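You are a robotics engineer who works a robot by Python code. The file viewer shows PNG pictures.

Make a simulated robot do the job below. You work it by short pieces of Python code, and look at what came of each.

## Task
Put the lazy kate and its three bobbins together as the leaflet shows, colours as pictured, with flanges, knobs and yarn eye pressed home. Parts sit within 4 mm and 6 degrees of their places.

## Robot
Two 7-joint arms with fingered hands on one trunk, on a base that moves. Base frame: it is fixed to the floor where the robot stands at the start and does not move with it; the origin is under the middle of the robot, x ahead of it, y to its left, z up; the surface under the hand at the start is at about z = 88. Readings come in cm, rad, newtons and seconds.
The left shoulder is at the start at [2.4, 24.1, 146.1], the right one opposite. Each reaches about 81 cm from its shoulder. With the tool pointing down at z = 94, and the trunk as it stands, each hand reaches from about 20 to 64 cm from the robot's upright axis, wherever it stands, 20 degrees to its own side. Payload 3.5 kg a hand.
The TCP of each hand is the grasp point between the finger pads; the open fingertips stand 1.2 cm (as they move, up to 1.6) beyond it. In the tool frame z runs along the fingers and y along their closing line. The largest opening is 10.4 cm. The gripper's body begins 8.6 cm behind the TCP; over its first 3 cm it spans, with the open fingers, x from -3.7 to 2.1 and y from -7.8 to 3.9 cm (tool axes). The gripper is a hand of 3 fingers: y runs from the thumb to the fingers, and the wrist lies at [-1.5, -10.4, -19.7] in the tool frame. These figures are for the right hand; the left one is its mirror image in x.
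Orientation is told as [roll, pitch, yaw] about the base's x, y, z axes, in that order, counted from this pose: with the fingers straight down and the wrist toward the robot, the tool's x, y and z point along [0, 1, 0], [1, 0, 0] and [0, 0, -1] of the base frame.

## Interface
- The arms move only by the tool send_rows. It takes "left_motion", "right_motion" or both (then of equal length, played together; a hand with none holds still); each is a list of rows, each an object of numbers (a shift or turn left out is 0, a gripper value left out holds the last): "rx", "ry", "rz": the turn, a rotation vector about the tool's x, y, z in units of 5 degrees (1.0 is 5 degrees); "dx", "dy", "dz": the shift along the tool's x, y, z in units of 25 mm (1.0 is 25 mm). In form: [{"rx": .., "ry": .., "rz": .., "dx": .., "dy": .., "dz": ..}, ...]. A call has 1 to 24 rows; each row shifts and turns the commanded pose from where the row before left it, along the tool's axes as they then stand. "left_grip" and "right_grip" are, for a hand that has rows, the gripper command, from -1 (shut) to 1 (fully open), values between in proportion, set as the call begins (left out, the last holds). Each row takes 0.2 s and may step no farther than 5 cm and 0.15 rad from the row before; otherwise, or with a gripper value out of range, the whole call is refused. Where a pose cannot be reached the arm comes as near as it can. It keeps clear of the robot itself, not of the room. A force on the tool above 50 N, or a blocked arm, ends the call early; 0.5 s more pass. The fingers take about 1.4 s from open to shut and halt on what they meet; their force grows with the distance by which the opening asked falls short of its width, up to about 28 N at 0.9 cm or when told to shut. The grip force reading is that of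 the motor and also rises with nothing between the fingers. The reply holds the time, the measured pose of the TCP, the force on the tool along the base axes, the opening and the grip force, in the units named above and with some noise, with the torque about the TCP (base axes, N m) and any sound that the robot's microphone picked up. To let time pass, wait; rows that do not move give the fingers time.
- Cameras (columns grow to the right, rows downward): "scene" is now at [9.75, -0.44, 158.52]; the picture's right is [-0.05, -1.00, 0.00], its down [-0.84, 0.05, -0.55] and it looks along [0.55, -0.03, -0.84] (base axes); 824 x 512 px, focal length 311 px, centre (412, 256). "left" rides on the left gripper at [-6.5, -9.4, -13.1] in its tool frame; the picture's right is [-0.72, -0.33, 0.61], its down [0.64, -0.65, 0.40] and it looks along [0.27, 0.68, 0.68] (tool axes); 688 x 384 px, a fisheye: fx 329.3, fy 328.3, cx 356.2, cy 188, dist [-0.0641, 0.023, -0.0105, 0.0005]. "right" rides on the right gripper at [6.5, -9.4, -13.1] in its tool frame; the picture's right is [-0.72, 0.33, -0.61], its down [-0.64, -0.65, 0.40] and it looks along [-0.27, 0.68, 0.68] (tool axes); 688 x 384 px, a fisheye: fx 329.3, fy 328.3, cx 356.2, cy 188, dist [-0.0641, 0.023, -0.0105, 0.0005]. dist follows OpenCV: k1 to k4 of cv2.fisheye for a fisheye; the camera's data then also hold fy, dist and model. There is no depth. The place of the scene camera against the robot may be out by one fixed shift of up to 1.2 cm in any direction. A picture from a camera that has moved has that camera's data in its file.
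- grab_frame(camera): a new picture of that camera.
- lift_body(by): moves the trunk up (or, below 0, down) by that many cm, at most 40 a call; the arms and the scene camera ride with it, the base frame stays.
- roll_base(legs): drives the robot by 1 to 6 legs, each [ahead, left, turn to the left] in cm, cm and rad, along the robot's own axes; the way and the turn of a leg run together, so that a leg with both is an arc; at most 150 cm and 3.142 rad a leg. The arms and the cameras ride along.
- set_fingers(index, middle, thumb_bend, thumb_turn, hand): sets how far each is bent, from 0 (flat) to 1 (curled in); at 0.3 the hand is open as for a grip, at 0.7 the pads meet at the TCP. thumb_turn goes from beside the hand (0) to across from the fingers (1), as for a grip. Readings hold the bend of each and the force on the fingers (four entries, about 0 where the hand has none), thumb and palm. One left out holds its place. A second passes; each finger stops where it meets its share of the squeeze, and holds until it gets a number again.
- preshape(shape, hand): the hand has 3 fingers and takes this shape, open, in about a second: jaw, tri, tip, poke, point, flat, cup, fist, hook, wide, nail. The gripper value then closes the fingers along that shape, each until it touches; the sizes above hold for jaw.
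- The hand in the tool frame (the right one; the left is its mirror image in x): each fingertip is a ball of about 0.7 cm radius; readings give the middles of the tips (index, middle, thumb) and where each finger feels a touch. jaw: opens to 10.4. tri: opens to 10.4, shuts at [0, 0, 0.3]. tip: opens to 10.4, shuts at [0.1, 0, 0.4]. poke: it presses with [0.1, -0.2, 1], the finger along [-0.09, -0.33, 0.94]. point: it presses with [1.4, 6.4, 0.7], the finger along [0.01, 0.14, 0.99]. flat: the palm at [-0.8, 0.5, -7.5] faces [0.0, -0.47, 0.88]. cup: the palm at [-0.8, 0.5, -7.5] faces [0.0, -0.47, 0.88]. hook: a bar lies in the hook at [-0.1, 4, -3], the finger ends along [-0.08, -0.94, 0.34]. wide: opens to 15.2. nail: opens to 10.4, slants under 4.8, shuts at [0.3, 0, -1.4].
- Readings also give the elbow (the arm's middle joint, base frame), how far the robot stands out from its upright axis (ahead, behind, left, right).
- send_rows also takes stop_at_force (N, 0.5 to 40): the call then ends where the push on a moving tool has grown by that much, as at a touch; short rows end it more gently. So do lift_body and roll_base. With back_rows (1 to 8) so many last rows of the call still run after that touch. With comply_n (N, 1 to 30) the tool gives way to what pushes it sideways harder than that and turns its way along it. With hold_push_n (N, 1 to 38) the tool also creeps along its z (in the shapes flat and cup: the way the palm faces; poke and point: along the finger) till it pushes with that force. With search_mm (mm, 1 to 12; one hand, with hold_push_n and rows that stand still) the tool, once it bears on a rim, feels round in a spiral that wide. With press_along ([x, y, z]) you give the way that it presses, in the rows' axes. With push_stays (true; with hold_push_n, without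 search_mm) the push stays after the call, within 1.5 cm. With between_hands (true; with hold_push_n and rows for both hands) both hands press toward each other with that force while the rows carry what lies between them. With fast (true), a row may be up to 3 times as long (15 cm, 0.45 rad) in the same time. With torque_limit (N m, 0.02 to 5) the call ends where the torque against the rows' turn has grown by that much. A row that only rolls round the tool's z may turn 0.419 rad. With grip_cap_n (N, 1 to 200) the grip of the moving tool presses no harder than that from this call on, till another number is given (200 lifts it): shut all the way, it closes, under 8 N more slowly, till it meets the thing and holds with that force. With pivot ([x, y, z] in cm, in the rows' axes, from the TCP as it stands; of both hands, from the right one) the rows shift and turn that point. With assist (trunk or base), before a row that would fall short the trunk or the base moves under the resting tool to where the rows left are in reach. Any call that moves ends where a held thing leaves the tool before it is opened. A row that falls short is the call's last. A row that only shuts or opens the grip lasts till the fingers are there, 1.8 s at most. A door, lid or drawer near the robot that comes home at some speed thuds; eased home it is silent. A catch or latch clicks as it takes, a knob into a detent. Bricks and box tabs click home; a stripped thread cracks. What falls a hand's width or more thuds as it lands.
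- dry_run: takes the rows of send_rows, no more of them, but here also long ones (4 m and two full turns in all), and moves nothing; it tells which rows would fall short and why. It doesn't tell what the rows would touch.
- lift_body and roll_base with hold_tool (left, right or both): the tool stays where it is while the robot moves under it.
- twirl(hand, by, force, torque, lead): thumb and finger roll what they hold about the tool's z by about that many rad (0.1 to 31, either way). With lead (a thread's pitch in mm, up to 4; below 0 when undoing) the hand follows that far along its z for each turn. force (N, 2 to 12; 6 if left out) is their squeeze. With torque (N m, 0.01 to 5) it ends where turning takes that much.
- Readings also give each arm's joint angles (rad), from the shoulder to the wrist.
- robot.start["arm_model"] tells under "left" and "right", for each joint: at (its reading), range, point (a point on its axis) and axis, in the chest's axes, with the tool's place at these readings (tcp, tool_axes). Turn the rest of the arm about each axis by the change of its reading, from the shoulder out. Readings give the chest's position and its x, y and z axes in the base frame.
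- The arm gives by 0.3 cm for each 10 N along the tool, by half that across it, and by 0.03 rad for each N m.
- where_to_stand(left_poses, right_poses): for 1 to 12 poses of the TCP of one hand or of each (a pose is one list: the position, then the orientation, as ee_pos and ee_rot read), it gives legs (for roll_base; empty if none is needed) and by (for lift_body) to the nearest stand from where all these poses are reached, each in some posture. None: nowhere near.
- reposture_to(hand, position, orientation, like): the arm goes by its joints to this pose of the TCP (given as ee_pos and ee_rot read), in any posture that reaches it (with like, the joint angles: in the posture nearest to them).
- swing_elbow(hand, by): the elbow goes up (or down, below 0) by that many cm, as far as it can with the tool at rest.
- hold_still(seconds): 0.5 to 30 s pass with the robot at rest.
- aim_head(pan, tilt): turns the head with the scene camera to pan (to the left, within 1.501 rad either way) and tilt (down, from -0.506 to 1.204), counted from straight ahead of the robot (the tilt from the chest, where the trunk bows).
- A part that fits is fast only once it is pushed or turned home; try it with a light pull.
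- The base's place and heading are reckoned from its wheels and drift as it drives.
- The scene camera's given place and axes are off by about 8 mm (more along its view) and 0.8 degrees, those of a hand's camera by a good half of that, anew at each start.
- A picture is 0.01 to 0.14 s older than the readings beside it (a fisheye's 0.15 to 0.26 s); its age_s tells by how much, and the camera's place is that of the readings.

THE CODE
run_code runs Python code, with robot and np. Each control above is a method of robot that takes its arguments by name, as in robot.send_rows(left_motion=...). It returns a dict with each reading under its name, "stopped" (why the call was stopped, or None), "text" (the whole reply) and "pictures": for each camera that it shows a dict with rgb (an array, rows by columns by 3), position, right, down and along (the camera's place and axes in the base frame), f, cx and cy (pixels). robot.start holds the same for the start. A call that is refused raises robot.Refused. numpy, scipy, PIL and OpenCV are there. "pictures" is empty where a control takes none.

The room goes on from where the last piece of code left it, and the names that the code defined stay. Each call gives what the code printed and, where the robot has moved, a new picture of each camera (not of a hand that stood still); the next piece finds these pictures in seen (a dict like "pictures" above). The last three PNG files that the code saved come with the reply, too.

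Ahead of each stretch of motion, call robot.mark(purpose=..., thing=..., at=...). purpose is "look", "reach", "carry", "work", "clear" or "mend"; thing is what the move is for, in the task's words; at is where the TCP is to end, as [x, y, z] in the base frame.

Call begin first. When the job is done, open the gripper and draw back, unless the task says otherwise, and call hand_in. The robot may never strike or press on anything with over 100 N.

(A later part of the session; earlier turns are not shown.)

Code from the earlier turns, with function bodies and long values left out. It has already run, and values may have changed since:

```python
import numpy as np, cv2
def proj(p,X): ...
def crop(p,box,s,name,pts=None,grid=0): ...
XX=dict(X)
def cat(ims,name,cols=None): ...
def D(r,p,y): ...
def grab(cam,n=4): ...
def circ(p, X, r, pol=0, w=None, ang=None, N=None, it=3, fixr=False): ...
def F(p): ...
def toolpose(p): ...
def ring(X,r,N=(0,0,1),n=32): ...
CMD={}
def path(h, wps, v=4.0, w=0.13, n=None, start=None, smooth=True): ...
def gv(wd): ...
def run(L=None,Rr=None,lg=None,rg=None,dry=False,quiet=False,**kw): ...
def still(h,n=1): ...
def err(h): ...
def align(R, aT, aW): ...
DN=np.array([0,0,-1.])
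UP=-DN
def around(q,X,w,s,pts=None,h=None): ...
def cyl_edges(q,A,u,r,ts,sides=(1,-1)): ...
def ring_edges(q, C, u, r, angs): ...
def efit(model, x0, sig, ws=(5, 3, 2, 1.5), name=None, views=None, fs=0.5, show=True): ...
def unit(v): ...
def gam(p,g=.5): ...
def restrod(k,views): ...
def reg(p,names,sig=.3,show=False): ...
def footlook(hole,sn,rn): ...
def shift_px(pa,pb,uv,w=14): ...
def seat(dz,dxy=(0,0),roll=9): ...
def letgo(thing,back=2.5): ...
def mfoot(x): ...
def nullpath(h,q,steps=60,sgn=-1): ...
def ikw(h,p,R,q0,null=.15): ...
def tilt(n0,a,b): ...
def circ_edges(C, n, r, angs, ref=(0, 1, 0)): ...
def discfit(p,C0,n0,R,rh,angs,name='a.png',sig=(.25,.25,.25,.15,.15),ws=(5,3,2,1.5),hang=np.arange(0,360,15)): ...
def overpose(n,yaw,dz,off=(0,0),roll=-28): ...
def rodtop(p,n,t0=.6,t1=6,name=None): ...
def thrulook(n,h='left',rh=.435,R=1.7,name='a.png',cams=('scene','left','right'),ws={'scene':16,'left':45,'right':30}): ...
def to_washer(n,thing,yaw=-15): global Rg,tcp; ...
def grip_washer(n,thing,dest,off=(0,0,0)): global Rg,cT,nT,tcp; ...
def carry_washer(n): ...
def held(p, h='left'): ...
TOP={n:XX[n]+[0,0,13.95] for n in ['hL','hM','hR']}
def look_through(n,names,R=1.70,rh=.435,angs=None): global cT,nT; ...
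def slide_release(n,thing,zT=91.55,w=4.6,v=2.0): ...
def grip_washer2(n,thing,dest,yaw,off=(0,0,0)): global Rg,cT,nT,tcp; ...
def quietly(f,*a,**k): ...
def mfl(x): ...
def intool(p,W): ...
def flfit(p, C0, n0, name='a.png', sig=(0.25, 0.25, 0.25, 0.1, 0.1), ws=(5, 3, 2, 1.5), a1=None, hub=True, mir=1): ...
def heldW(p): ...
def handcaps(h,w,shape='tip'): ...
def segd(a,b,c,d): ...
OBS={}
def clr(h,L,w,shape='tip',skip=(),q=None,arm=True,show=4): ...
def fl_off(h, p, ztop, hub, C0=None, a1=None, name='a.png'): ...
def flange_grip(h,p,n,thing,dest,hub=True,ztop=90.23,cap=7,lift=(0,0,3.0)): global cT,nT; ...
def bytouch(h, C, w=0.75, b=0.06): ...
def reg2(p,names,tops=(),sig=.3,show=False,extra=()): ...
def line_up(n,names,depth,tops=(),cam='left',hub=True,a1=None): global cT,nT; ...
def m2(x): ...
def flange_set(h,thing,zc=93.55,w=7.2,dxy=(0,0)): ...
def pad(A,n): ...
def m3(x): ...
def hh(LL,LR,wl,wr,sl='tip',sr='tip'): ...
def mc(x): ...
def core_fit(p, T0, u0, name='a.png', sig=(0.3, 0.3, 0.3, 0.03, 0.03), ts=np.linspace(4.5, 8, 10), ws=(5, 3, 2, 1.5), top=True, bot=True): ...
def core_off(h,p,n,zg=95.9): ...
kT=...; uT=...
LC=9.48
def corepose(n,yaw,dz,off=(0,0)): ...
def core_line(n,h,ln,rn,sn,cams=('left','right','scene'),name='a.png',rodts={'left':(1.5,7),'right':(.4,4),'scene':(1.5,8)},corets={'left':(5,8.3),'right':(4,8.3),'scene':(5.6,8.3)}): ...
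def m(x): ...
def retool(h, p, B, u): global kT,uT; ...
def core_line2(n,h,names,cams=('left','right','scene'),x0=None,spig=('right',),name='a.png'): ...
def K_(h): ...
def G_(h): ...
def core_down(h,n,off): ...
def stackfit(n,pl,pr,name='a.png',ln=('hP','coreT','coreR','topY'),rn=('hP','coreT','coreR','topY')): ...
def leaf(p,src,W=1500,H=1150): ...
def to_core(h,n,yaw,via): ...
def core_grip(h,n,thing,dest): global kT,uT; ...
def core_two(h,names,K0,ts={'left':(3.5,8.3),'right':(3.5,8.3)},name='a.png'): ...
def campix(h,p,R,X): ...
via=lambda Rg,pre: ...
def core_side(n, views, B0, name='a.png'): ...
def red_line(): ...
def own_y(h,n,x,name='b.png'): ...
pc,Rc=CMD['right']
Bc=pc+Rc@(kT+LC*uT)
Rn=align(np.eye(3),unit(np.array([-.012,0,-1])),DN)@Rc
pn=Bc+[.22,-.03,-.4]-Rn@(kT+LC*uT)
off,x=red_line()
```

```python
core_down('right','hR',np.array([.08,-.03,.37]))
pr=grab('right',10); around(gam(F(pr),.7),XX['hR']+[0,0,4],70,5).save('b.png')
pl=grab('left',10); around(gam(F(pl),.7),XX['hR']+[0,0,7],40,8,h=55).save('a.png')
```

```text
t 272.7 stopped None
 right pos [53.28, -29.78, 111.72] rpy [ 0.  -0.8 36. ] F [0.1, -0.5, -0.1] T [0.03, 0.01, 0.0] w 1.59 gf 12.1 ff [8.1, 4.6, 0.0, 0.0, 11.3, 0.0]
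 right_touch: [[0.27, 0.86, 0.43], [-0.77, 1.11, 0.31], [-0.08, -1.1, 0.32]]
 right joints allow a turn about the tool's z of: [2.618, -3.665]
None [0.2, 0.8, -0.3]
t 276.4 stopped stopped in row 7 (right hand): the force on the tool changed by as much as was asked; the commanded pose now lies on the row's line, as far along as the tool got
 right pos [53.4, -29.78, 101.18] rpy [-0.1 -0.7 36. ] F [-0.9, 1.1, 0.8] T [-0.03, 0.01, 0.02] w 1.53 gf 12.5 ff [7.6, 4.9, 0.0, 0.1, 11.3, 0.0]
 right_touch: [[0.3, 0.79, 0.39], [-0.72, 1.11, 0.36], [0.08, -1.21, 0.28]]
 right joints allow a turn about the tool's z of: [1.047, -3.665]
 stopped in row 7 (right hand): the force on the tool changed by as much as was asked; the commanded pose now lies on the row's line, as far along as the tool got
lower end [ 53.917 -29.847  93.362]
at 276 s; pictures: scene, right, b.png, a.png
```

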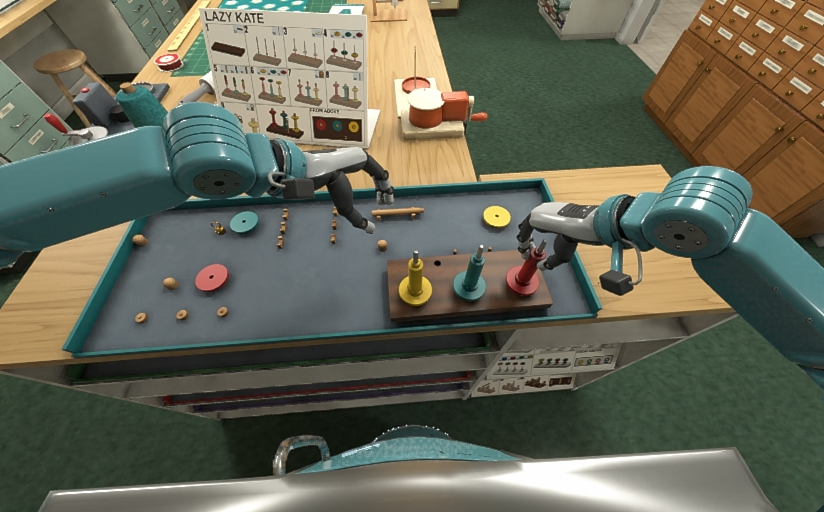

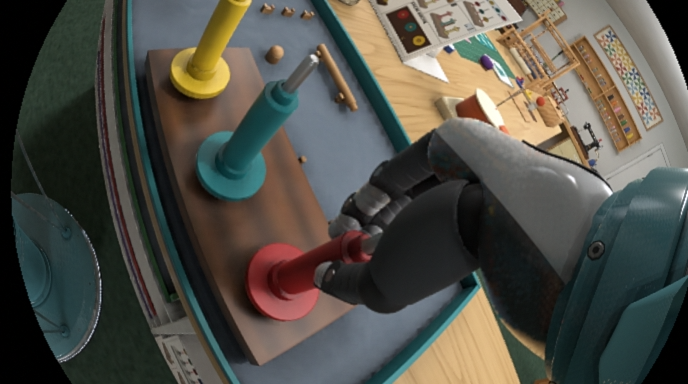

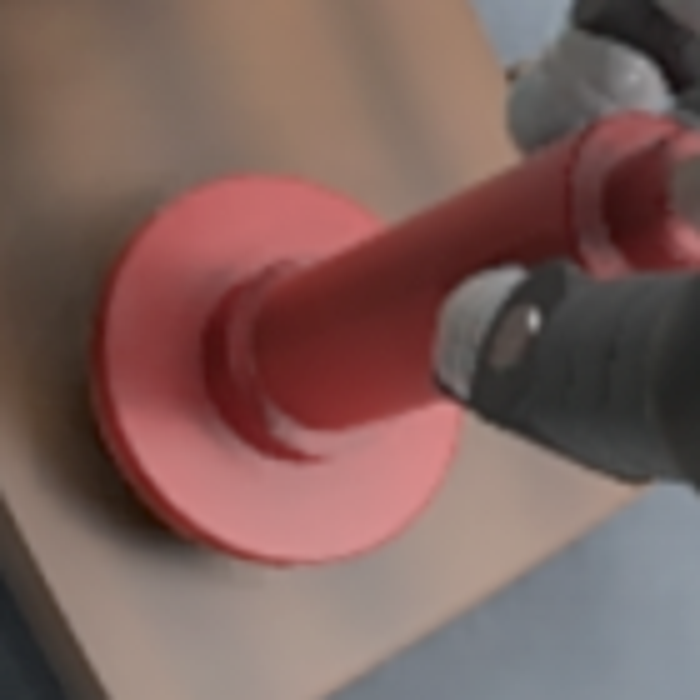

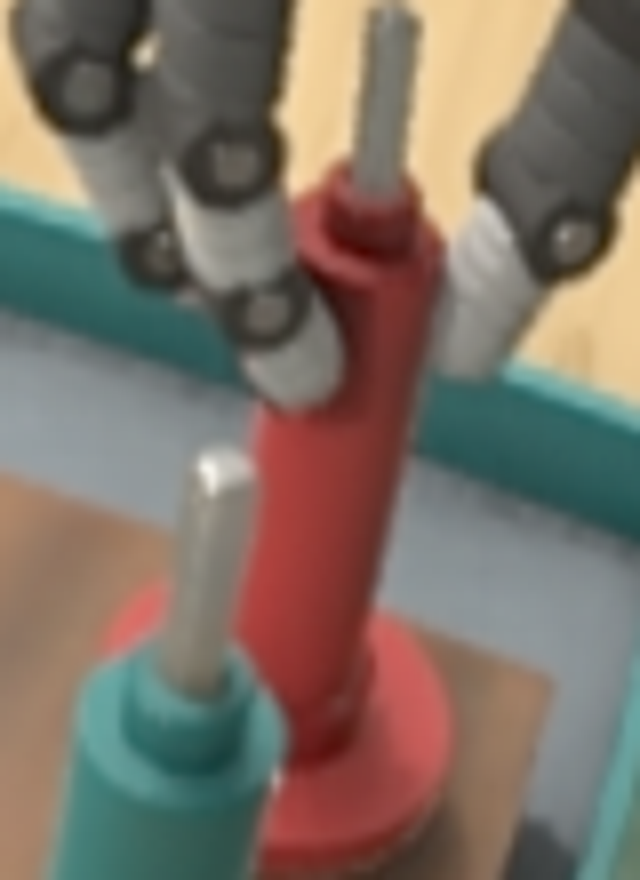

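```python
OBS['cR']=(XX['hR']+[0,0,2],XX['hR']+[0,0,10.2],1.2)
ps=grab('scene',8); reg2(ps,['hP','topY','topT','topR'],show=True)
PJ={'left':np.array([.12,.05,.36]),'right':np.array([-.12,.05,.36])}
p0,Q0=CMD['right']; pl0,Ql0=CMD['left']
Rr_=D(0,0,15); preR=np.r_[XX['topY'][:2],92.7]-Rr_@PJ['right']
LR=path('right',[(p0+[0,0,5.2],Q0),(p0+[2.2,-.3,7.8],Q0),([66,-29.5,103],D(0,0,22)),(preR+[-.6,0,3],Rr_),(preR,Rr_)],v=3.4)
for yl in(0,15,30):
    Rl_=D(0,0,yl); preL=np.r_[XX['topT'][:2],92.7]-Rl_@PJ['left']
    LL=path('left',[([65,13,103],D(-12,-2,(yl-25)/2)),(preL+[-.6,-1.5,3],Rl_),(preL,Rl_)],v=3.8)
    n=max(len(LL),len(LR))+3
    clr('left',LL+[(preL-[0,0,2.7],Rl_)],7.3,'jaw')
    d,s=quietly(run,pad(LL,n)+[(preL-[0,0,2.7],Rl_)],pad(LR,n)+[(preR-[0,0,2.7],Rr_)],dry=True); print(yl,n,s[:150])
clr('right',LR[1:]+[(preR-[0,0,2.7],Rr_)],7.3,'jaw')
```

```text
scene hP [-0.01 -0.04] 0.67 0.013 48
scene topY [-0.   -0.03] 0.38 0.027 48
scene topT [-0.06 -0.02] 0.39 0.012 48
scene topR [-0.02 -0.01] 0.4 0.024 48
reg scene 4 [-0.01 -0.    0.02] [ 0.01 -0.01  0.02] px [0.07 0.03 0.09 0.05]
left 13 [((4.0, 'thb2', 12), 'eye'), ((8.3, 'thb2', 0), 'rodhL'), ((8.8, 'thb2', 0), 'cL'), ((12.8, 'thb1', 12), 'knob2')]
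0 15 dry 16 every row is in reach
left fingertips at the last pose, as now bent (base frame): [[73.8, 27.5, 90.0], [73.8, 29.2, 90.0], [68.2, 28.0, 90.1]]

left 13 [((4.6, 'mid2', 12), 'eye'), ((8.2, 'thb2', 0), 'rodhL'), ((8.8, 'thb2', 0), 'cL'), ((13.8, 'thb0', 12), 'knob2')]
15 15 dry 16 every row is in reach
left fingertips at the last pose, as now bent (base frame): [[73.9, 28.2, 90.0], [73.5, 29.8, 90.0], [68.4, 27.2, 90.1]]

left 13 [((3.6, 'mid2', 12), 'eye'), ((8.2, 'thb2', 0), 'rodhL'), ((8.7, 'thb2', 0), 'cL'), ((14.8, 'mid2', 1), 'knob1')]
30 15 dry 16 every row is in reach
left fingertips at the last pose, as now bent (base frame): [[73.8, 28.9, 90.0], [73.0, 30.4, 90.0], [68.7, 26.5, 90.2]]

right 11 [((2.2, 'thb2', 2), 'rodhR'), ((3.7, 'thb2', 0), 'cR'), ((6.0, 'cam', 10), 'cM'), ((6.5, 'cam', 10), 'rodhM')]
at 276 s; pictures: scene
```

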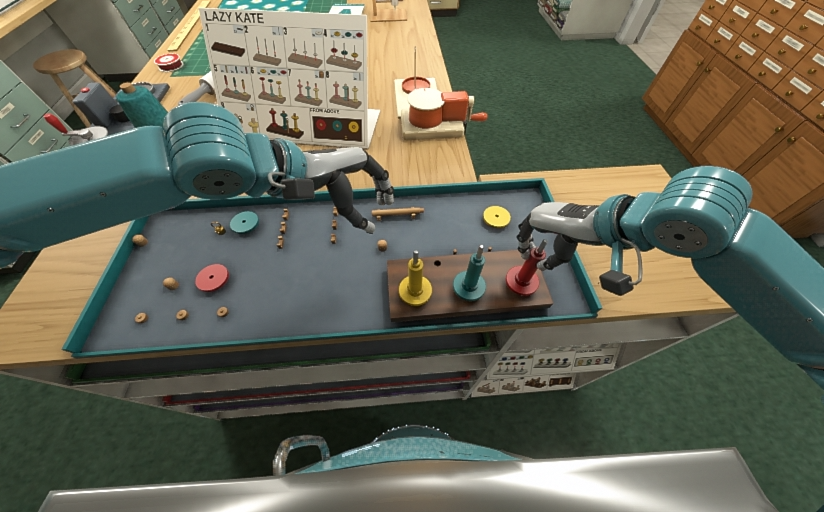

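```python
yl=5; Rl_=D(0,0,yl); preL=np.r_[XX['topT'][:2],92.7]-Rl_@PJ['left']
LL=path('left',[([65,13,103],D(-12,-2,(yl-25)/2)),(preL+[-.6,-1.5,3],Rl_),(preL,Rl_)],v=3.8)
robot.mark(purpose='clear',thing='red core',at=list(p0+[0,0,7]))
r=run(None,still('right',1),rg=gv(4.0),quiet=True); print(r.get('right_touch'),r['right_gripper_width'])
n=max(len(LL),len(LR))+3
robot.mark(purpose='reach',thing='yellow and teal top flanges',at=list(preR-[0,0,2.4]))
r=run(pad(LL,n),pad(LR,n),lg=gv(7.3),rg=gv(7.3)); print(err('left'),err('right'),r['left_fingertips'],r['right_fingertips'],r['left_joint angles'],r['right_joint angles'])
P23=grab('right',8); P24=grab('left',8)
cat([around(gam(F(p),.8),XX[n],70,5,np.vstack([proj(F(p),ring(XX[n],.43)),proj(F(p),ring(XX[n],3.0,n=48))])) for p,n in((P24,'topT'),(P23,'topY'))],'a.png')
```

```text
None 3.83
t 280.8 stopped None
 left pos [70.93, 28.37, 93.1] rpy [-0.1  0.2  5.2] F [0.3, -0.3, 0.6] T [0.03, 0.01, -0.02] w 7.09 gf 0.1 ff [0.0, 0.1, 0.1, 0.0, 0.0, 0.0]
 right pos [71.83, -29.13, 93.11] rpy [-0.2  0.2 14.8] F [-0.9, -0.4, 1.0] T [-0.02, 0.02, 0.01] w 7.42 gf 0.0 ff [0.0, 0.0, 0.0, 0.1, 0.0, 0.0]
 left_mean force: [0.18, -0.05, -0.08]
 right_mean force: [0.07, -0.19, 0.44]
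 left joints allow a turn about the tool's z of: [0.349, -1.745]
 right joints allow a turn about the tool's z of: [1.92, -1.222]
(array([-0.445,  0.159, -0.039]), array([-0.02,  0.24,  0.03])) (array([-0.141, -0.196, -0.111]), array([-0.13, -0.  , -0.2 ])) [[-0.59, 4.42, 0.48], [1.19, 4.29, 0.37], [0.03, -4.45, 0.32]] [[0.64, 4.32, 0.41], [-1.04, 4.22, 0.42], [0.06, -4.46, 0.26]] [1.232, 0.901, -1.492, 1.349, 0.925, -0.757, 0.764] [0.719, 0.497, -0.62, 1.482, 0.56, -1.164, 0.295]
at 281 s; pictures: scene, right, left, a.png
```

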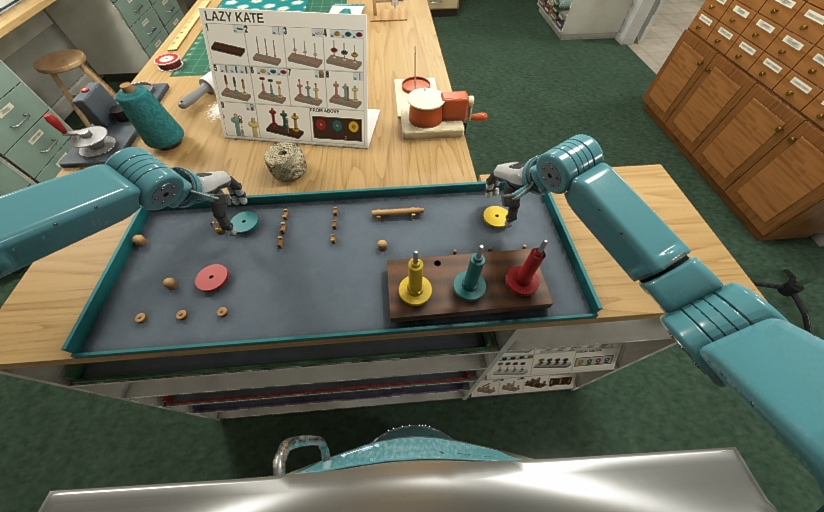

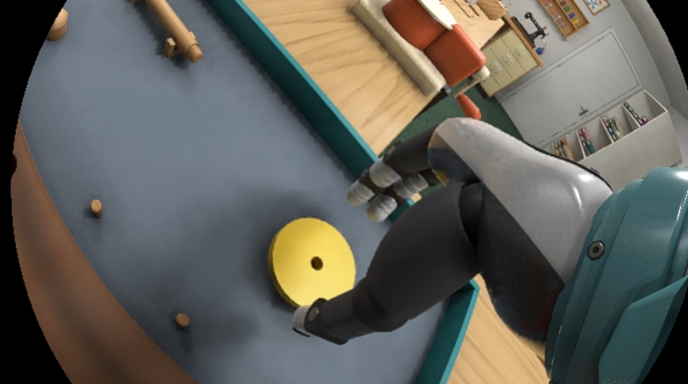

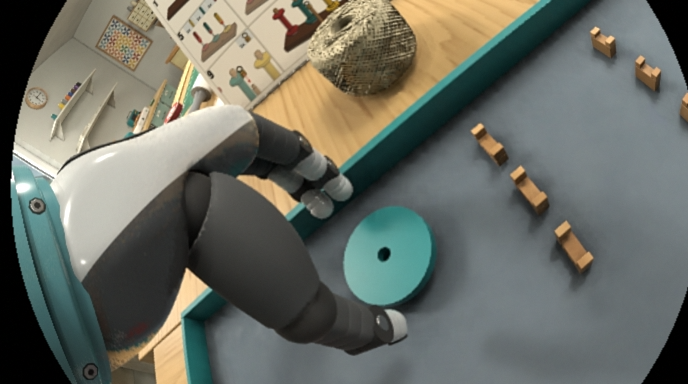

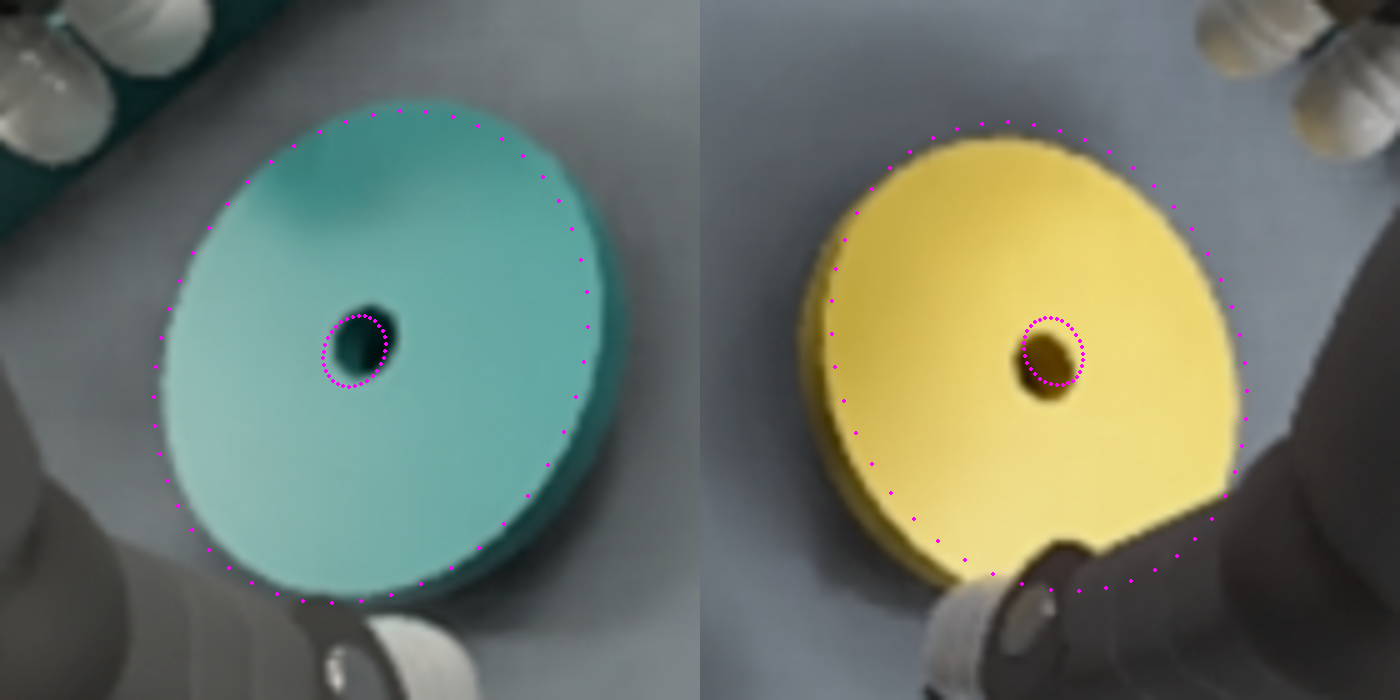

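```python
A1=np.r_[np.arange(-60,165,7)]
def top_off(h,p,n,zg=90.03,name=None):
    mir=1 if h=='left' else -1
    o=circ(F(p),XX[n],.43,1,w=.35); pt,Rt=toolpose(p); n0=Rt.T@UP
    C,nn=flfit(p,Rt.T@(o[0]-pt),n0,name=name,sig=(.3,.3,.3,.005,.005),hub=False,mir=mir,ws=(3,2,1.5)); W=pt+Rt@C
    d=np.r_[o[0][:2],zg]-(pt+Rt@PJ[h]); print(h,'offset',d,'by size',W-o[0]); return d
dl=top_off('left',P24,'topT',name='a.png'); dr=top_off('right',P23,'topY',name='b.png')
def both(fl,fr,n=0):
    m=max(len(fl),len(fr))+n; return pad(fl,m),pad(fr,m)
(pl,Rl),(pr_,Rr2)=CMD['left'],CMD['right']; tl=pl+dl*[.8,.8,1]; tr=pr_+dr*[.8,.8,1]
if max(np.linalg.norm(dl[:2]),np.linalg.norm(dr[:2]))<.9:
    r=run(*both(path('left',[(tl+[0,0,1.4],Rl),(tl,Rl)],v=1.2),path('right',[(tr+[0,0,1.4],Rr2),(tr,Rr2)],v=1.2),3)); print(r.get('left_touch'),r.get('right_touch'))
    dl=top_off('left',grab('left',8),'topT',name='a.png'); dr=top_off('right',grab('right',8),'topY',name='b.png')
```

```text
fit [-0.266  0.482  2.671  0.001 -0.   ] sd [0.017 0.035 0.052 0.005 0.004] med px 0.12 n 56
left offset [ 0.478 -0.333 -2.631] by size [-0.023 -0.015  0.032]
fit [-0.04   0.115  2.86   0.001 -0.   ] sd [0.019 0.037 0.059 0.005 0.005] med px 0.13 n 56
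right offset [-0.111  0.139 -2.559] by size [ 0.153 -0.051 -0.229]
t 282.3 stopped None
 left pos [71.41, 27.85, 90.6] rpy [-0.1  0.1  5.2] F [-2.3, -0.6, 0.1] T [0.0, -0.07, -0.01] w 7.06 gf 0.0 ff [0.1, 1.9, 0.0, 0.0, 0.2, 0.0]
 right pos [71.74, -28.89, 90.58] rpy [-0.2  0.1 14.8] F [-0.2, -0.8, -1.3] T [-0.01, 0.02, -0.01] w 7.42 gf 0.1 ff [0.0, 0.0, 0.0, 0.1, 0.0, 0.0]
 left_mean force: [-1.37, 0.03, 1.41]
 left_touch: [None, [1.04, 6.09, -0.92], None]
 right_mean force: [-0.09, -0.03, 0.25]
 left joints allow a turn about the tool's z of: [0.175, -1.571]
 right joints allow a turn about the tool's z of: [1.92, -1.222]
[None, [1.04, 6.09, -0.92], None] None
fit [ 0.153 -0.039  0.222 -0.001 -0.002] sd [0.019 0.033 0.045 0.004 0.005] med px 0.12 n 56
left offset [-0.121 -0.006 -0.102] by size [ 0.03   0.031 -0.046]
fit [-0.237  0.248  0.312  0.    -0.   ] sd [0.02  0.039 0.053 0.004 0.004] med px 0.12 n 53
right offset [ 0.045  0.001 -0.026] by size [ 0.176 -0.064 -0.214]
at 282 s; pictures: scene, right, left, a.png, b.png
```

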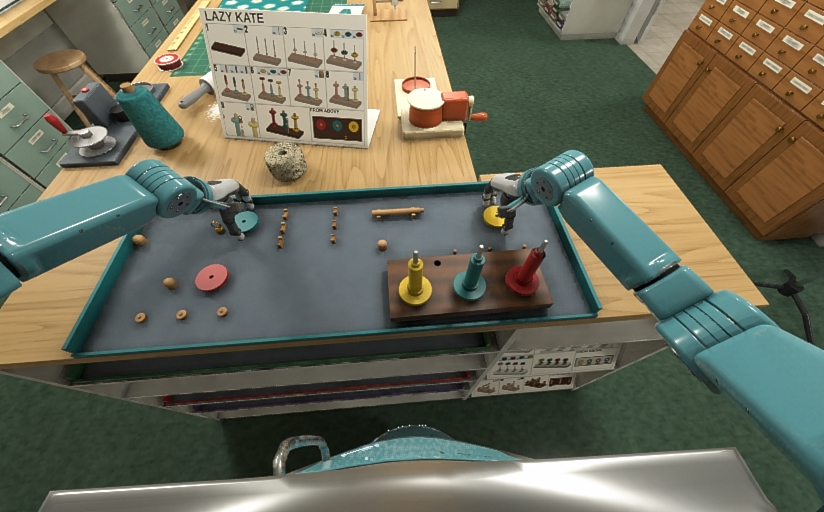

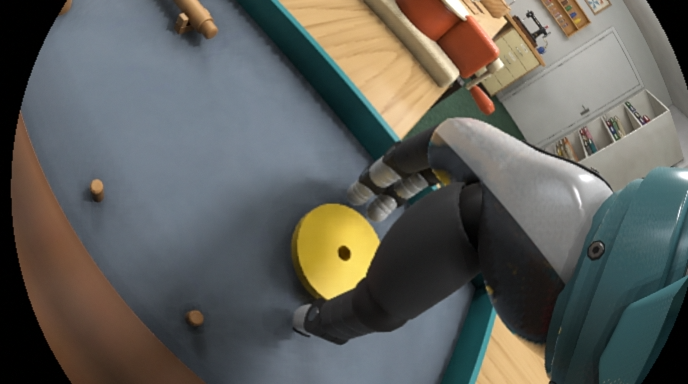

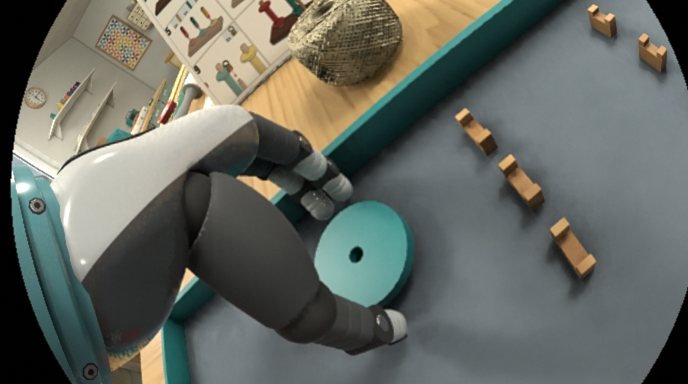

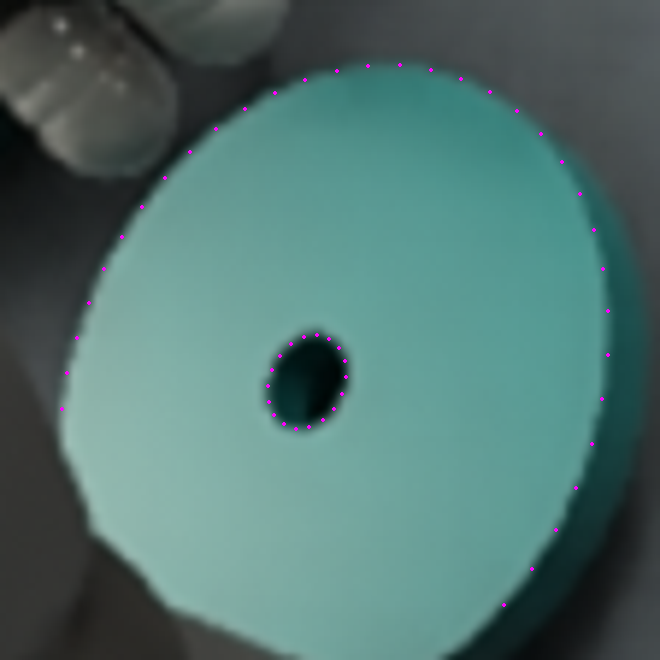

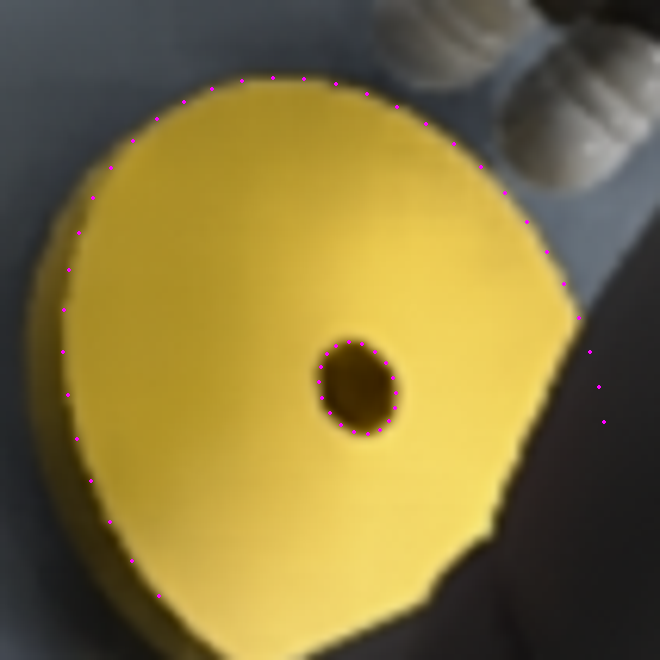

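```python
(pl,Rl),(pr_,Rr2)=CMD['left'],CMD['right']; tl=pl+[-.12,0,-.06]; tr=pr_+[.03,0,-.06]
r=run([(tl,Rl)]*2,[(tr,Rr2)]*2,lg=-1,rg=-1,grip_cap_n=7.5); print(r['left_fingertips'],r['right_fingertips'])
ok=all(r.get(h+'_touch') and all(r[h+'_touch']) for h in('left','right'))
if ok:
    robot.mark(purpose='carry',thing='yellow and teal top flanges',at=[52.08,-10.15,104.0])
    r=run(*both(path('left',[(tl+[-.5,0,3],Rl)],v=1.0),path('right',[(tr+[0,0,3],Rr2)],v=1.0),2),grip_cap_n=10); print(r['left_fingertips'],r['right_fingertips'])
    HELD={}
    for h,nm in(('left','a.png'),('right','b.png')):
        n0=CMD[h][1].T@UP; C,nn=flfit(grab(h,8),PJ[h]*[1,1,0]+[0,0,.15],n0,name=nm,hub=False,mir=1 if h=='left' else -1,a1=np.arange(-45,165,7)); HELD[h]=(C,nn); print(h,C,CMD[h][1]@nn)
```

```text
t 283.2 stopped None
 left pos [71.46, 27.91, 90.28] rpy [-0.1  0.2  5.2] F [0.3, 0.0, 0.4] T [-0.01, 0.0, -0.01] w 5.45 gf 0.8 ff [1.1, 0.7, 0.0, 0.1, 1.6, 0.0]
 right pos [71.81, -28.99, 90.4] rpy [-0.2  0.1 14.8] F [-0.1, 0.2, -0.2] T [0.01, 0.0, 0.01] w 5.83 gf 0.0 ff [0.0, 0.5, 0.0, 0.0, 0.5, 0.0]
 left_touch: [[-0.37, 2.71, 0.45], [0.97, 2.67, 0.39], [0.2, -3.0, 0.24]]
 right_touch: [None, [-0.92, 2.83, 0.39], [0.13, -2.98, 0.23]]
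 left joints allow a turn about the tool's z of: [0.175, -1.571]
 right joints allow a turn about the tool's z of: [1.92, -1.222]
[[-0.58, 3.39, 0.38], [1.1, 3.38, 0.41], [-0.01, -3.56, 0.35]] [[0.6, 3.43, 0.42], [-1.05, 3.41, 0.34], [-0.04, -3.7, 0.32]]
at 283 s; pictures: scene, right, left
```

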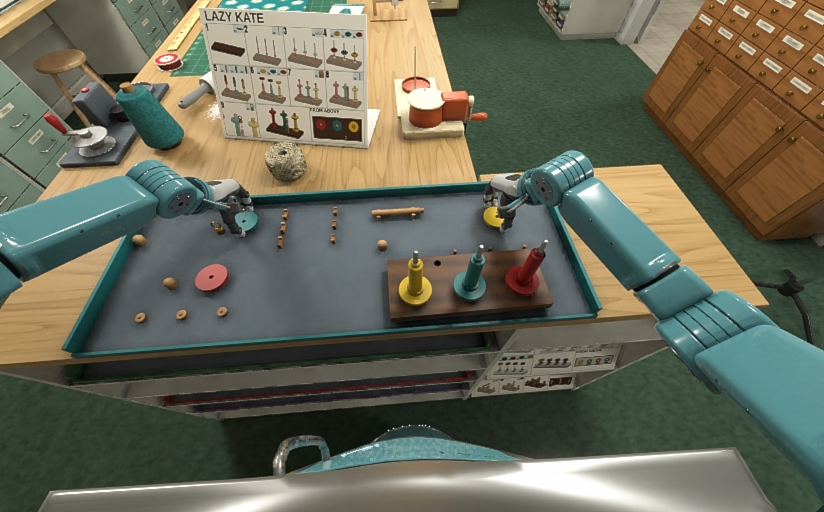

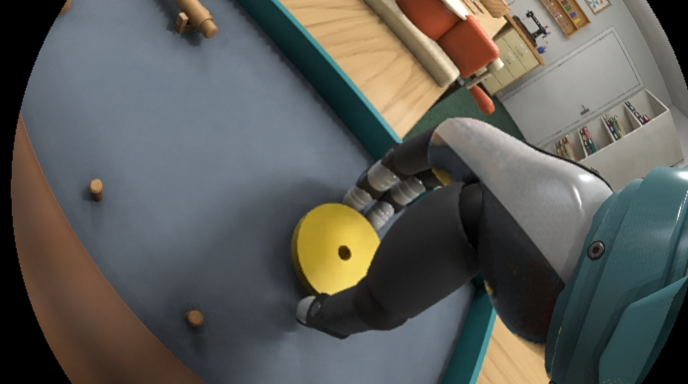

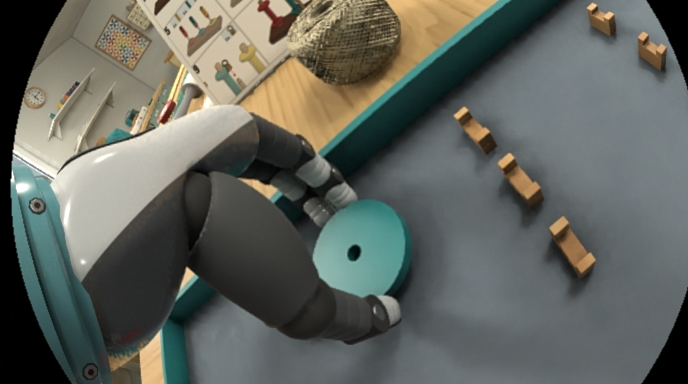

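```python
r=run(still('left',2),still('right',2),lg=-1,rg=-1,grip_cap_n=10); print(r['left_fingertips'],r['right_fingertips'])
ok=all(r.get(h+'_touch') and all(r[h+'_touch']) and r[h+'_finger forces'][4]>3.5 for h in('left','right'))
if ok:
    robot.mark(purpose='carry',thing='yellow and teal top flanges',at=[52.08,-10.15,104.0])
    r=run(*both(path('left',[(tl+[-.5,0,3],Rl)],v=1.0),path('right',[(tr+[0,0,3],Rr2)],v=1.0),2)); print(r['left_fingertips'],r['right_fingertips'])
    HELD={}
    for h,nm in(('left','a.png'),('right','b.png')):
        n0=CMD[h][1].T@UP; C,nn=flfit(grab(h,8),PJ[h]*[1,1,0]+[0,0,.15],n0,name=nm,hub=False,mir=1 if h=='left' else -1,a1=np.arange(-45,165,7)); HELD[h]=(C,nn); print(h,C,CMD[h][1]@nn)
```

```text
t 284.1 stopped None
 left pos [71.45, 27.9, 90.29] rpy [-0.1  0.2  5.2] F [0.6, 0.2, 0.2] T [0.01, 0.01, -0.01] w 5.17 gf 10.2 ff [6.0, 3.4, 0.0, 0.1, 9.2, 0.0]
 right pos [71.79, -28.97, 90.39] rpy [-0.2  0.2 14.8] F [0.5, 0.2, 1.4] T [-0.02, -0.01, 0.01] w 5.13 gf 10.2 ff [5.3, 3.6, 0.0, 0.1, 9.0, 0.1]
 left_mean force: [-0.3, -0.08, 0.22]
 left_touch: [[-0.37, 2.78, 0.42], [0.9, 2.68, 0.42], [0.12, -2.89, 0.27]]
 right_mean force: [0.17, -0.13, 0.1]
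 right_touch: [[0.52, 2.69, 0.41], [-0.93, 2.67, 0.32], [0.12, -2.99, 0.31]]
 left joints allow a turn about the tool's z of: [0.175, -1.571]
 right joints allow a turn about the tool's z of: [1.92, -1.222]
[[-0.63, 3.16, 0.37], [1.05, 3.19, 0.39], [-0.06, -3.42, 0.27]] [[0.59, 3.17, 0.41], [-1.09, 3.24, 0.34], [-0.02, -3.58, 0.29]]
t 285.6 stopped None
 left pos [70.89, 27.96, 93.27] rpy [-0.1  0.2  5.2] F [0.6, 0.1, 0.0] T [0.04, -0.01, 0.02] w 5.13 gf 9.8 ff [6.2, 3.5, 0.1, 0.0, 9.5, 0.0]
 right pos [71.78, -28.89, 93.37] rpy [-0.2  0.2 14.8] F [-0.1, -0.6, -0.3] T [0.01, -0.01, -0.03] w 5.11 gf 9.8 ff [5.4, 4.1, 0.1, 0.0, 9.5, 0.0]
 left_mean force: [-0.09, 0.41, 0.17]
 left_touch: [[-0.41, 2.83, 0.41], [1.02, 2.69, 0.38], [0.13, -2.93, 0.29]]
 right_mean force: [-0.26, 0.41, -0.52]
 right_touch: [[0.45, 2.6, 0.31], [-0.98, 2.65, 0.35], [0.02, -3.14, 0.33]]
 left joints allow a turn about the tool's z of: [0.349, -1.745]
 right joints allow a turn about the tool's z of: [1.92, -1.222]
[[-0.52, 3.27, 0.36], [1.05, 3.19, 0.39], [-0.06, -3.42, 0.27]] [[0.56, 3.06, 0.37], [-1.14, 3.08, 0.45], [-0.02, -3.58, 0.29]]
fit [ 0.234  0.052  0.106  0.012 -0.012] sd [0.027 0.046 0.063 0.01  0.01 ] med px 0.13 n 51
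left [0.234 0.052 0.106] [-0.011 -0.013  1.   ]
fit [-0.177  0.088  0.299  0.016 -0.004] sd [0.031 0.056 0.079 0.011 0.011] med px 0.15 n 50
right [-0.177  0.088  0.299] [ 0.001 -0.017  1.   ]
at 286 s; pictures: scene, right, left, a.png, b.png
```

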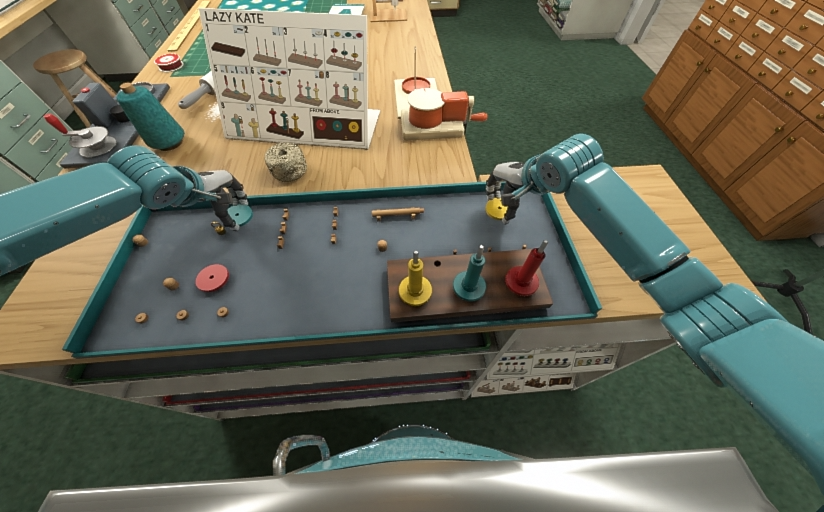

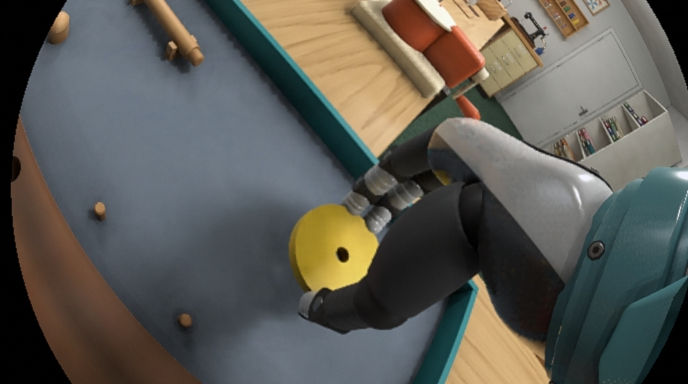

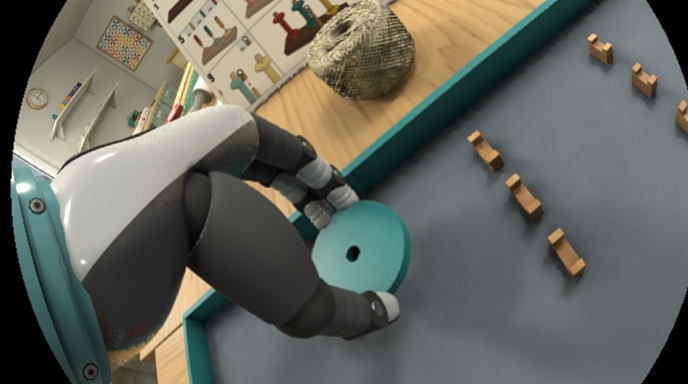

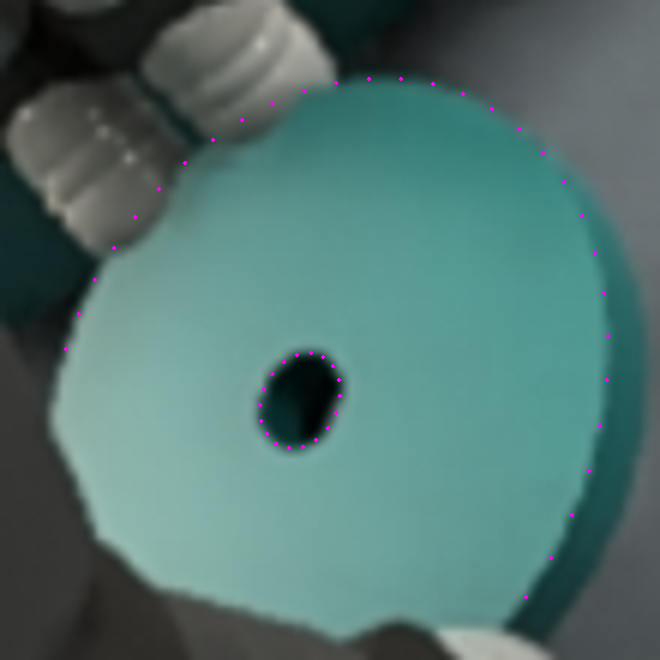

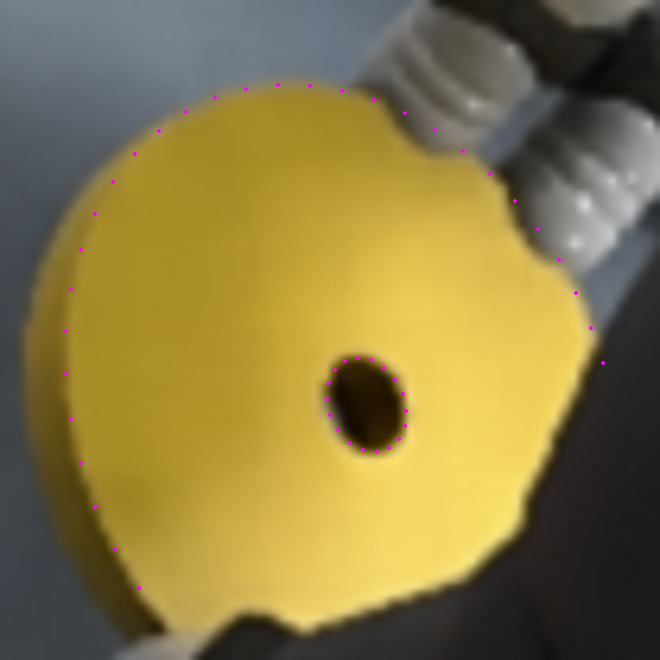

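```python
for k,(a,b) in {'wallF':([81.9,-42,90.6],[76.2,52,90.6]),'wallL':([76.2,52.3,90.6],[42,50.2,90.6]),'wallR':([81.9,-42,90.6],[48,-44.2,90.6])}.items(): OBS[k]=(np.array(a,float)+([.6,0,0] if k=='wallF' else [0,0,0]),np.array(b,float)+([.6,0,0] if k=='wallF' else [0,0,0]),.65)
HELD['right']=(np.array([-.06,-.08,.06]),CMD['right'][1].T@UP); HELD['left']=(np.array([.22,.03,.07]),CMD['left'][1].T@UP)
def toppose(h,n,yaw,dz):
    c,nn=HELD[h]; Rp=align(D(0,0,yaw),nn,UP); return TOP[n]+[0,0,dz]-Rp@c,Rp
T,Rp=toppose('right','hL',32,2.1); p0,Q0=CMD['right']; pl0,Ql0=CMD['left']
LR=path('right',[(p0+[-.5,1,6],Q0),([66,-21,106.5],D(0,0,22)),(T+[3,-2.2,1.2],Rp),(T,Rp)],v=3.8)
Rw_=D(0,0,-30); pw=np.array([58.5,8,108.5]); print(campix('left',pw,Rw_,[TOP['hL'],TOP['hL']+[0,0,3],XX['hP'],XX['hM']]).tolist())
LL=path('left',[(pl0+[-1.5,-2,6],Ql0),([62.5,15,106],D(0,0,-15)),(pw,Rw_)],v=3.6)
LL,LR=both(LL,LR,4); clr('right',LR,5.2,'jaw'); hh(LL,LR,5.2,5.2,'jaw','jaw')
d=run(LL,LR+[],dry=True); d2=run(None,LR+path('right',[(T-[0,0,4],Rp)],start=LR[-1]),dry=True)
if 'every row' in d['text'] and 'every row' in d2['text']:
    r=run(LL,LR); print(err('right'),r['right_joint angles'],r['left_joint angles'])
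```

```text
[[573.0, 39.0], [564.0, 4.0], [541.0, 99.0], [594.0, 72.0]]
right 15 [((2.5, 'thb2', 14), 'rodhL'), ((4.1, 'thb2', 7), 'rodhM'), ((4.4, 'thb2', 14), 'cL'), ((5.6, 'forearm', 0), 'rodhR')]
hands (12.5, 'idx', 'idx', 14)
dry 15 every row is in reach
left fingertips at the last pose, as now bent (base frame): [[60.8, 5.9, 108.2], [61.6, 7.4, 108.2], [55.3, 9.7, 108.3]]
right fingertips at the last pose, as now bent (base frame): [[54.4, -8.0, 107.3], [55.3, -9.4, 107.3], [49.0, -12.1, 107.4]]
dry 16 every row is in reach
right fingertips at the last pose, as now bent (base frame): [[54.4, -8.0, 103.3], [55.3, -9.5, 103.3], [49.0, -12.1, 103.4]]
t 288.7 stopped None
 left pos [58.19, 8.15, 108.67] rpy [  0.1  -0.1 -29.6] F [-0.4, -0.1, 0.0] T [-0.03, -0.02, 0.02] w 5.13 gf 10.2 ff [6.0, 3.7, 0.0, 0.0, 9.6, 0.1]
 right pos [52.03, -10.12, 107.71] rpy [-0.3 -0.1 31.9] F [-0.4, 0.2, 0.4] T [0.02, 0.01, 0.0] w 5.1 gf 10.0 ff [5.3, 4.0, 0.0, 0.0, 9.3, 0.0]
 left_mean force: [0.14, -0.28, -0.19]
 left_touch: [[-0.44, 2.83, 0.43], [1.01, 2.81, 0.42], [0.16, -2.95, 0.27]]
 right_mean force: [-0.21, 0.08, -0.43]
 right_touch: [[0.51, 2.75, 0.39], [-0.92, 2.67, 0.41], [0.08, -3.06, 0.37]]
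 left joints allow a turn about the tool's z of: [3.316, -2.793]
 right joints allow a turn about the tool's z of: [1.92, -3.84]
(array([-0.11 , -0.009, -0.261]), array([-0.2 , -0.13, -0.17])) [0.871, 0.284, -0.892, 2.248, 0.555, -1.855, 0.733] [1.497, 0.958, -1.442, 2.129, 1.112, -1.103, 0.693]
at 289 s; pictures: scene, right, left
```

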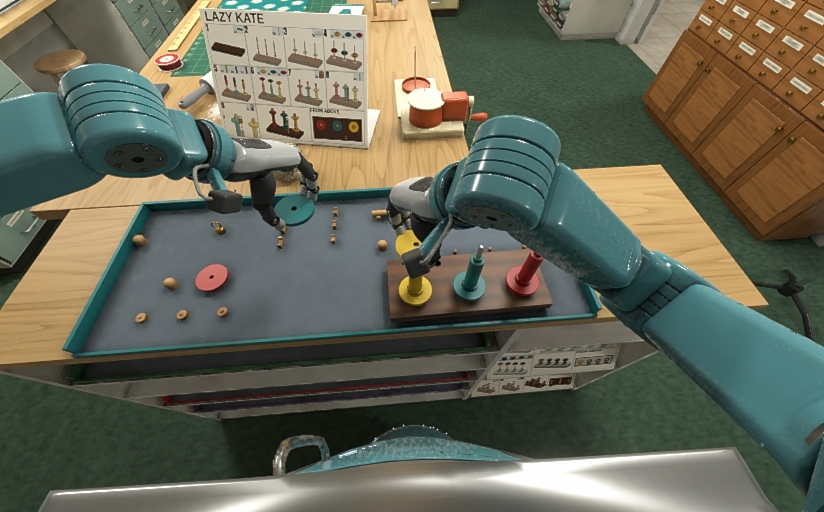

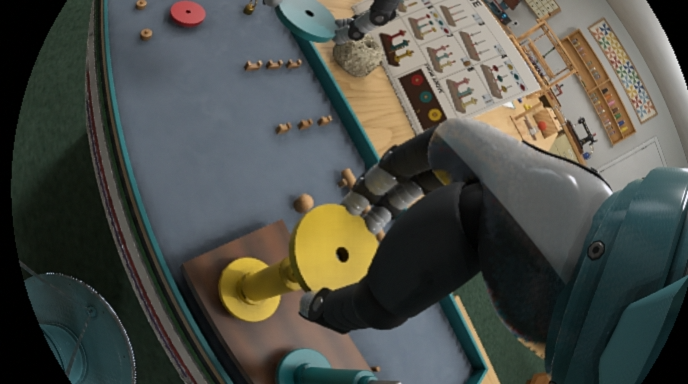

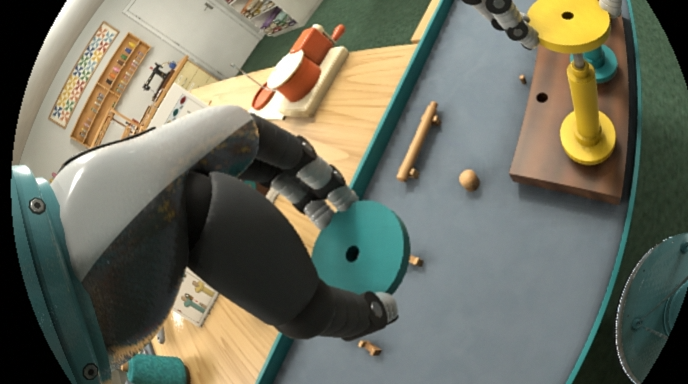

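```python
def lat(p,n,C0,arcs,core=(3.5,9),rod=None,hole=True,Rf=2.99,name=None,ws=(6,4,2.5,1.5,1.2)):
    q=F(p); v=TOP[n]-q['position']; nc=unit(np.array([-v[1],v[0],0]))
    def m(x):
        C=C0+x[0]*nc+[0,0,x[1]]; T=TOP[n]+x[2]*nc; B=XX[n]+x[3]*nc; u=unit(B-T); o=[(q,*ring_edges(q,C,UP,Rf*(1+x[4]),arcs)),(q,*cyl_edges(q,T,u,1.17,np.linspace(*core,12)))]
        if hole: o+=[(q,*ring_edges(q,C,UP,.43,np.arange(0,360,24)))]
        if rod: o+=[(q,*cyl_edges(q,T,u,.35,np.linspace(*rod,6)))]
        return o
    x=efit(m,np.zeros(5),[.4,.4,.3,.3,.01],ws=ws,name=name); d=(C0-TOP[n])@nc+x[0]-x[2]; print(p['cam'],'n',nc[:2],'lateral',round(d,3)); return nc[:2],d
pt,Rt=toolpose(grab('right',1)); C0=pt+Rt@HELD['right'][0]; print(C0-TOP['hL'])
e1=lat(grab('left',10),'hL',C0,np.r_[np.arange(-110,-60,8),np.arange(60,110,8)],rod=(.8,2.2),name='a.png')
e2=lat(grab('right',10),'hL',C0,np.r_[np.arange(-110,-20,8),np.arange(-10,30,8)],core=(6,10),name='b.png')
print(np.linalg.solve([e1[0],e2[0]],[e1[1],e2[1]]))
```

```text
[-0.11  -0.009  1.839]
fit [ 0.161  0.345  0.045 -0.002 -0.005] sd [0.013 0.015 0.025 0.048 0.005] med px 0.20 n 64
left n [0.962 0.273] lateral 0.007
fit [ 0.015  0.005  0.047  0.145 -0.008] sd [0.011 0.016 0.067 0.048 0.004] med px 0.18 n 61
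right n [0.048 0.999] lateral -0.047
[ 0.021 -0.048]
at 289 s; pictures: a.png, b.png
```

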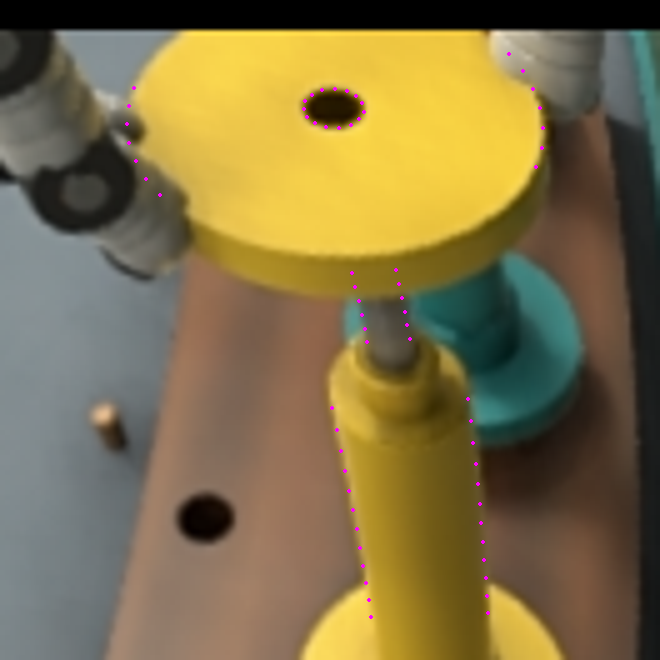

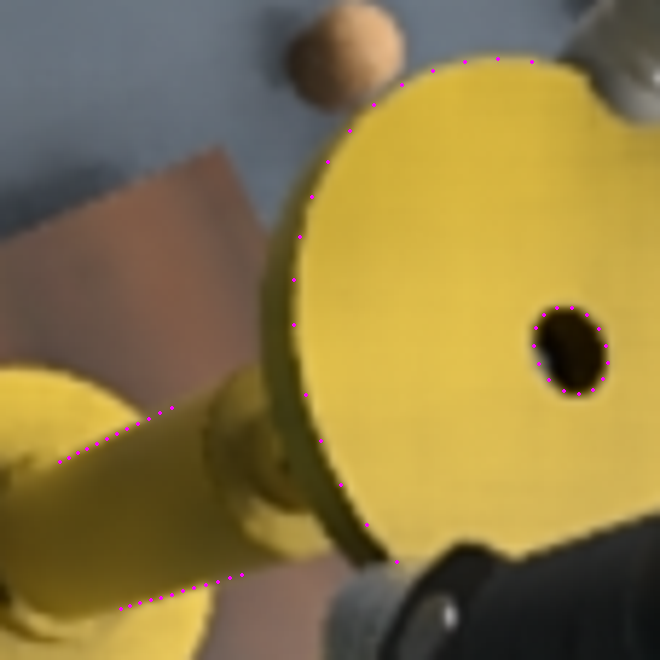

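```python
pc,Rc=CMD['right']; p1=pc+[-.02,.04,-.4]
r=run(None,[(p1,Rc)]+path('right',[(p1+[0,0,-3.9],Rc)],v=.45,start=(p1,Rc)),stop_at_force=2.5)
print(toolpose(grab('right',1))[0])
Pl1=grab('left',10); Pr1=grab('right',10); crop(gam(Pl1,.8),(520,10,640,130),7,'a.png'); crop(gam(Pr1,.8),(250,180,410,330),5,'b.png')
```

```text
t 291.7 stopped stopped in row 11 (right hand): the force on the tool changed by as much as was asked; the commanded pose now lies on the row's line, as far along as the tool got
 right pos [52.0, -10.15, 103.88] rpy [-0.3 -0.1 31.9] F [-1.0, 0.1, 0.8] T [0.0, 0.0, 0.0] w 5.13 gf 10.1 ff [5.6, 5.2, 0.0, 0.0, 9.9, 0.0]
 left_touch: [[-0.34, 2.8, 0.42], [0.87, 2.87, 0.43], [0.14, -2.82, 0.34]]
 right_touch: [[0.45, 2.67, 0.48], [-0.95, 2.68, 0.29], [0.11, -3.13, 0.29]]
 right joints allow a turn about the tool's z of: [0.524, -3.84]
 heard: snap
 stopped in row 11 (right hand): the force on the tool changed by as much as was asked; the commanded pose now lies on the row's line, as far along as the tool got
[ 52.045  -9.879 103.7  ]
at 292 s; pictures: scene, right, a.png, b.png
```

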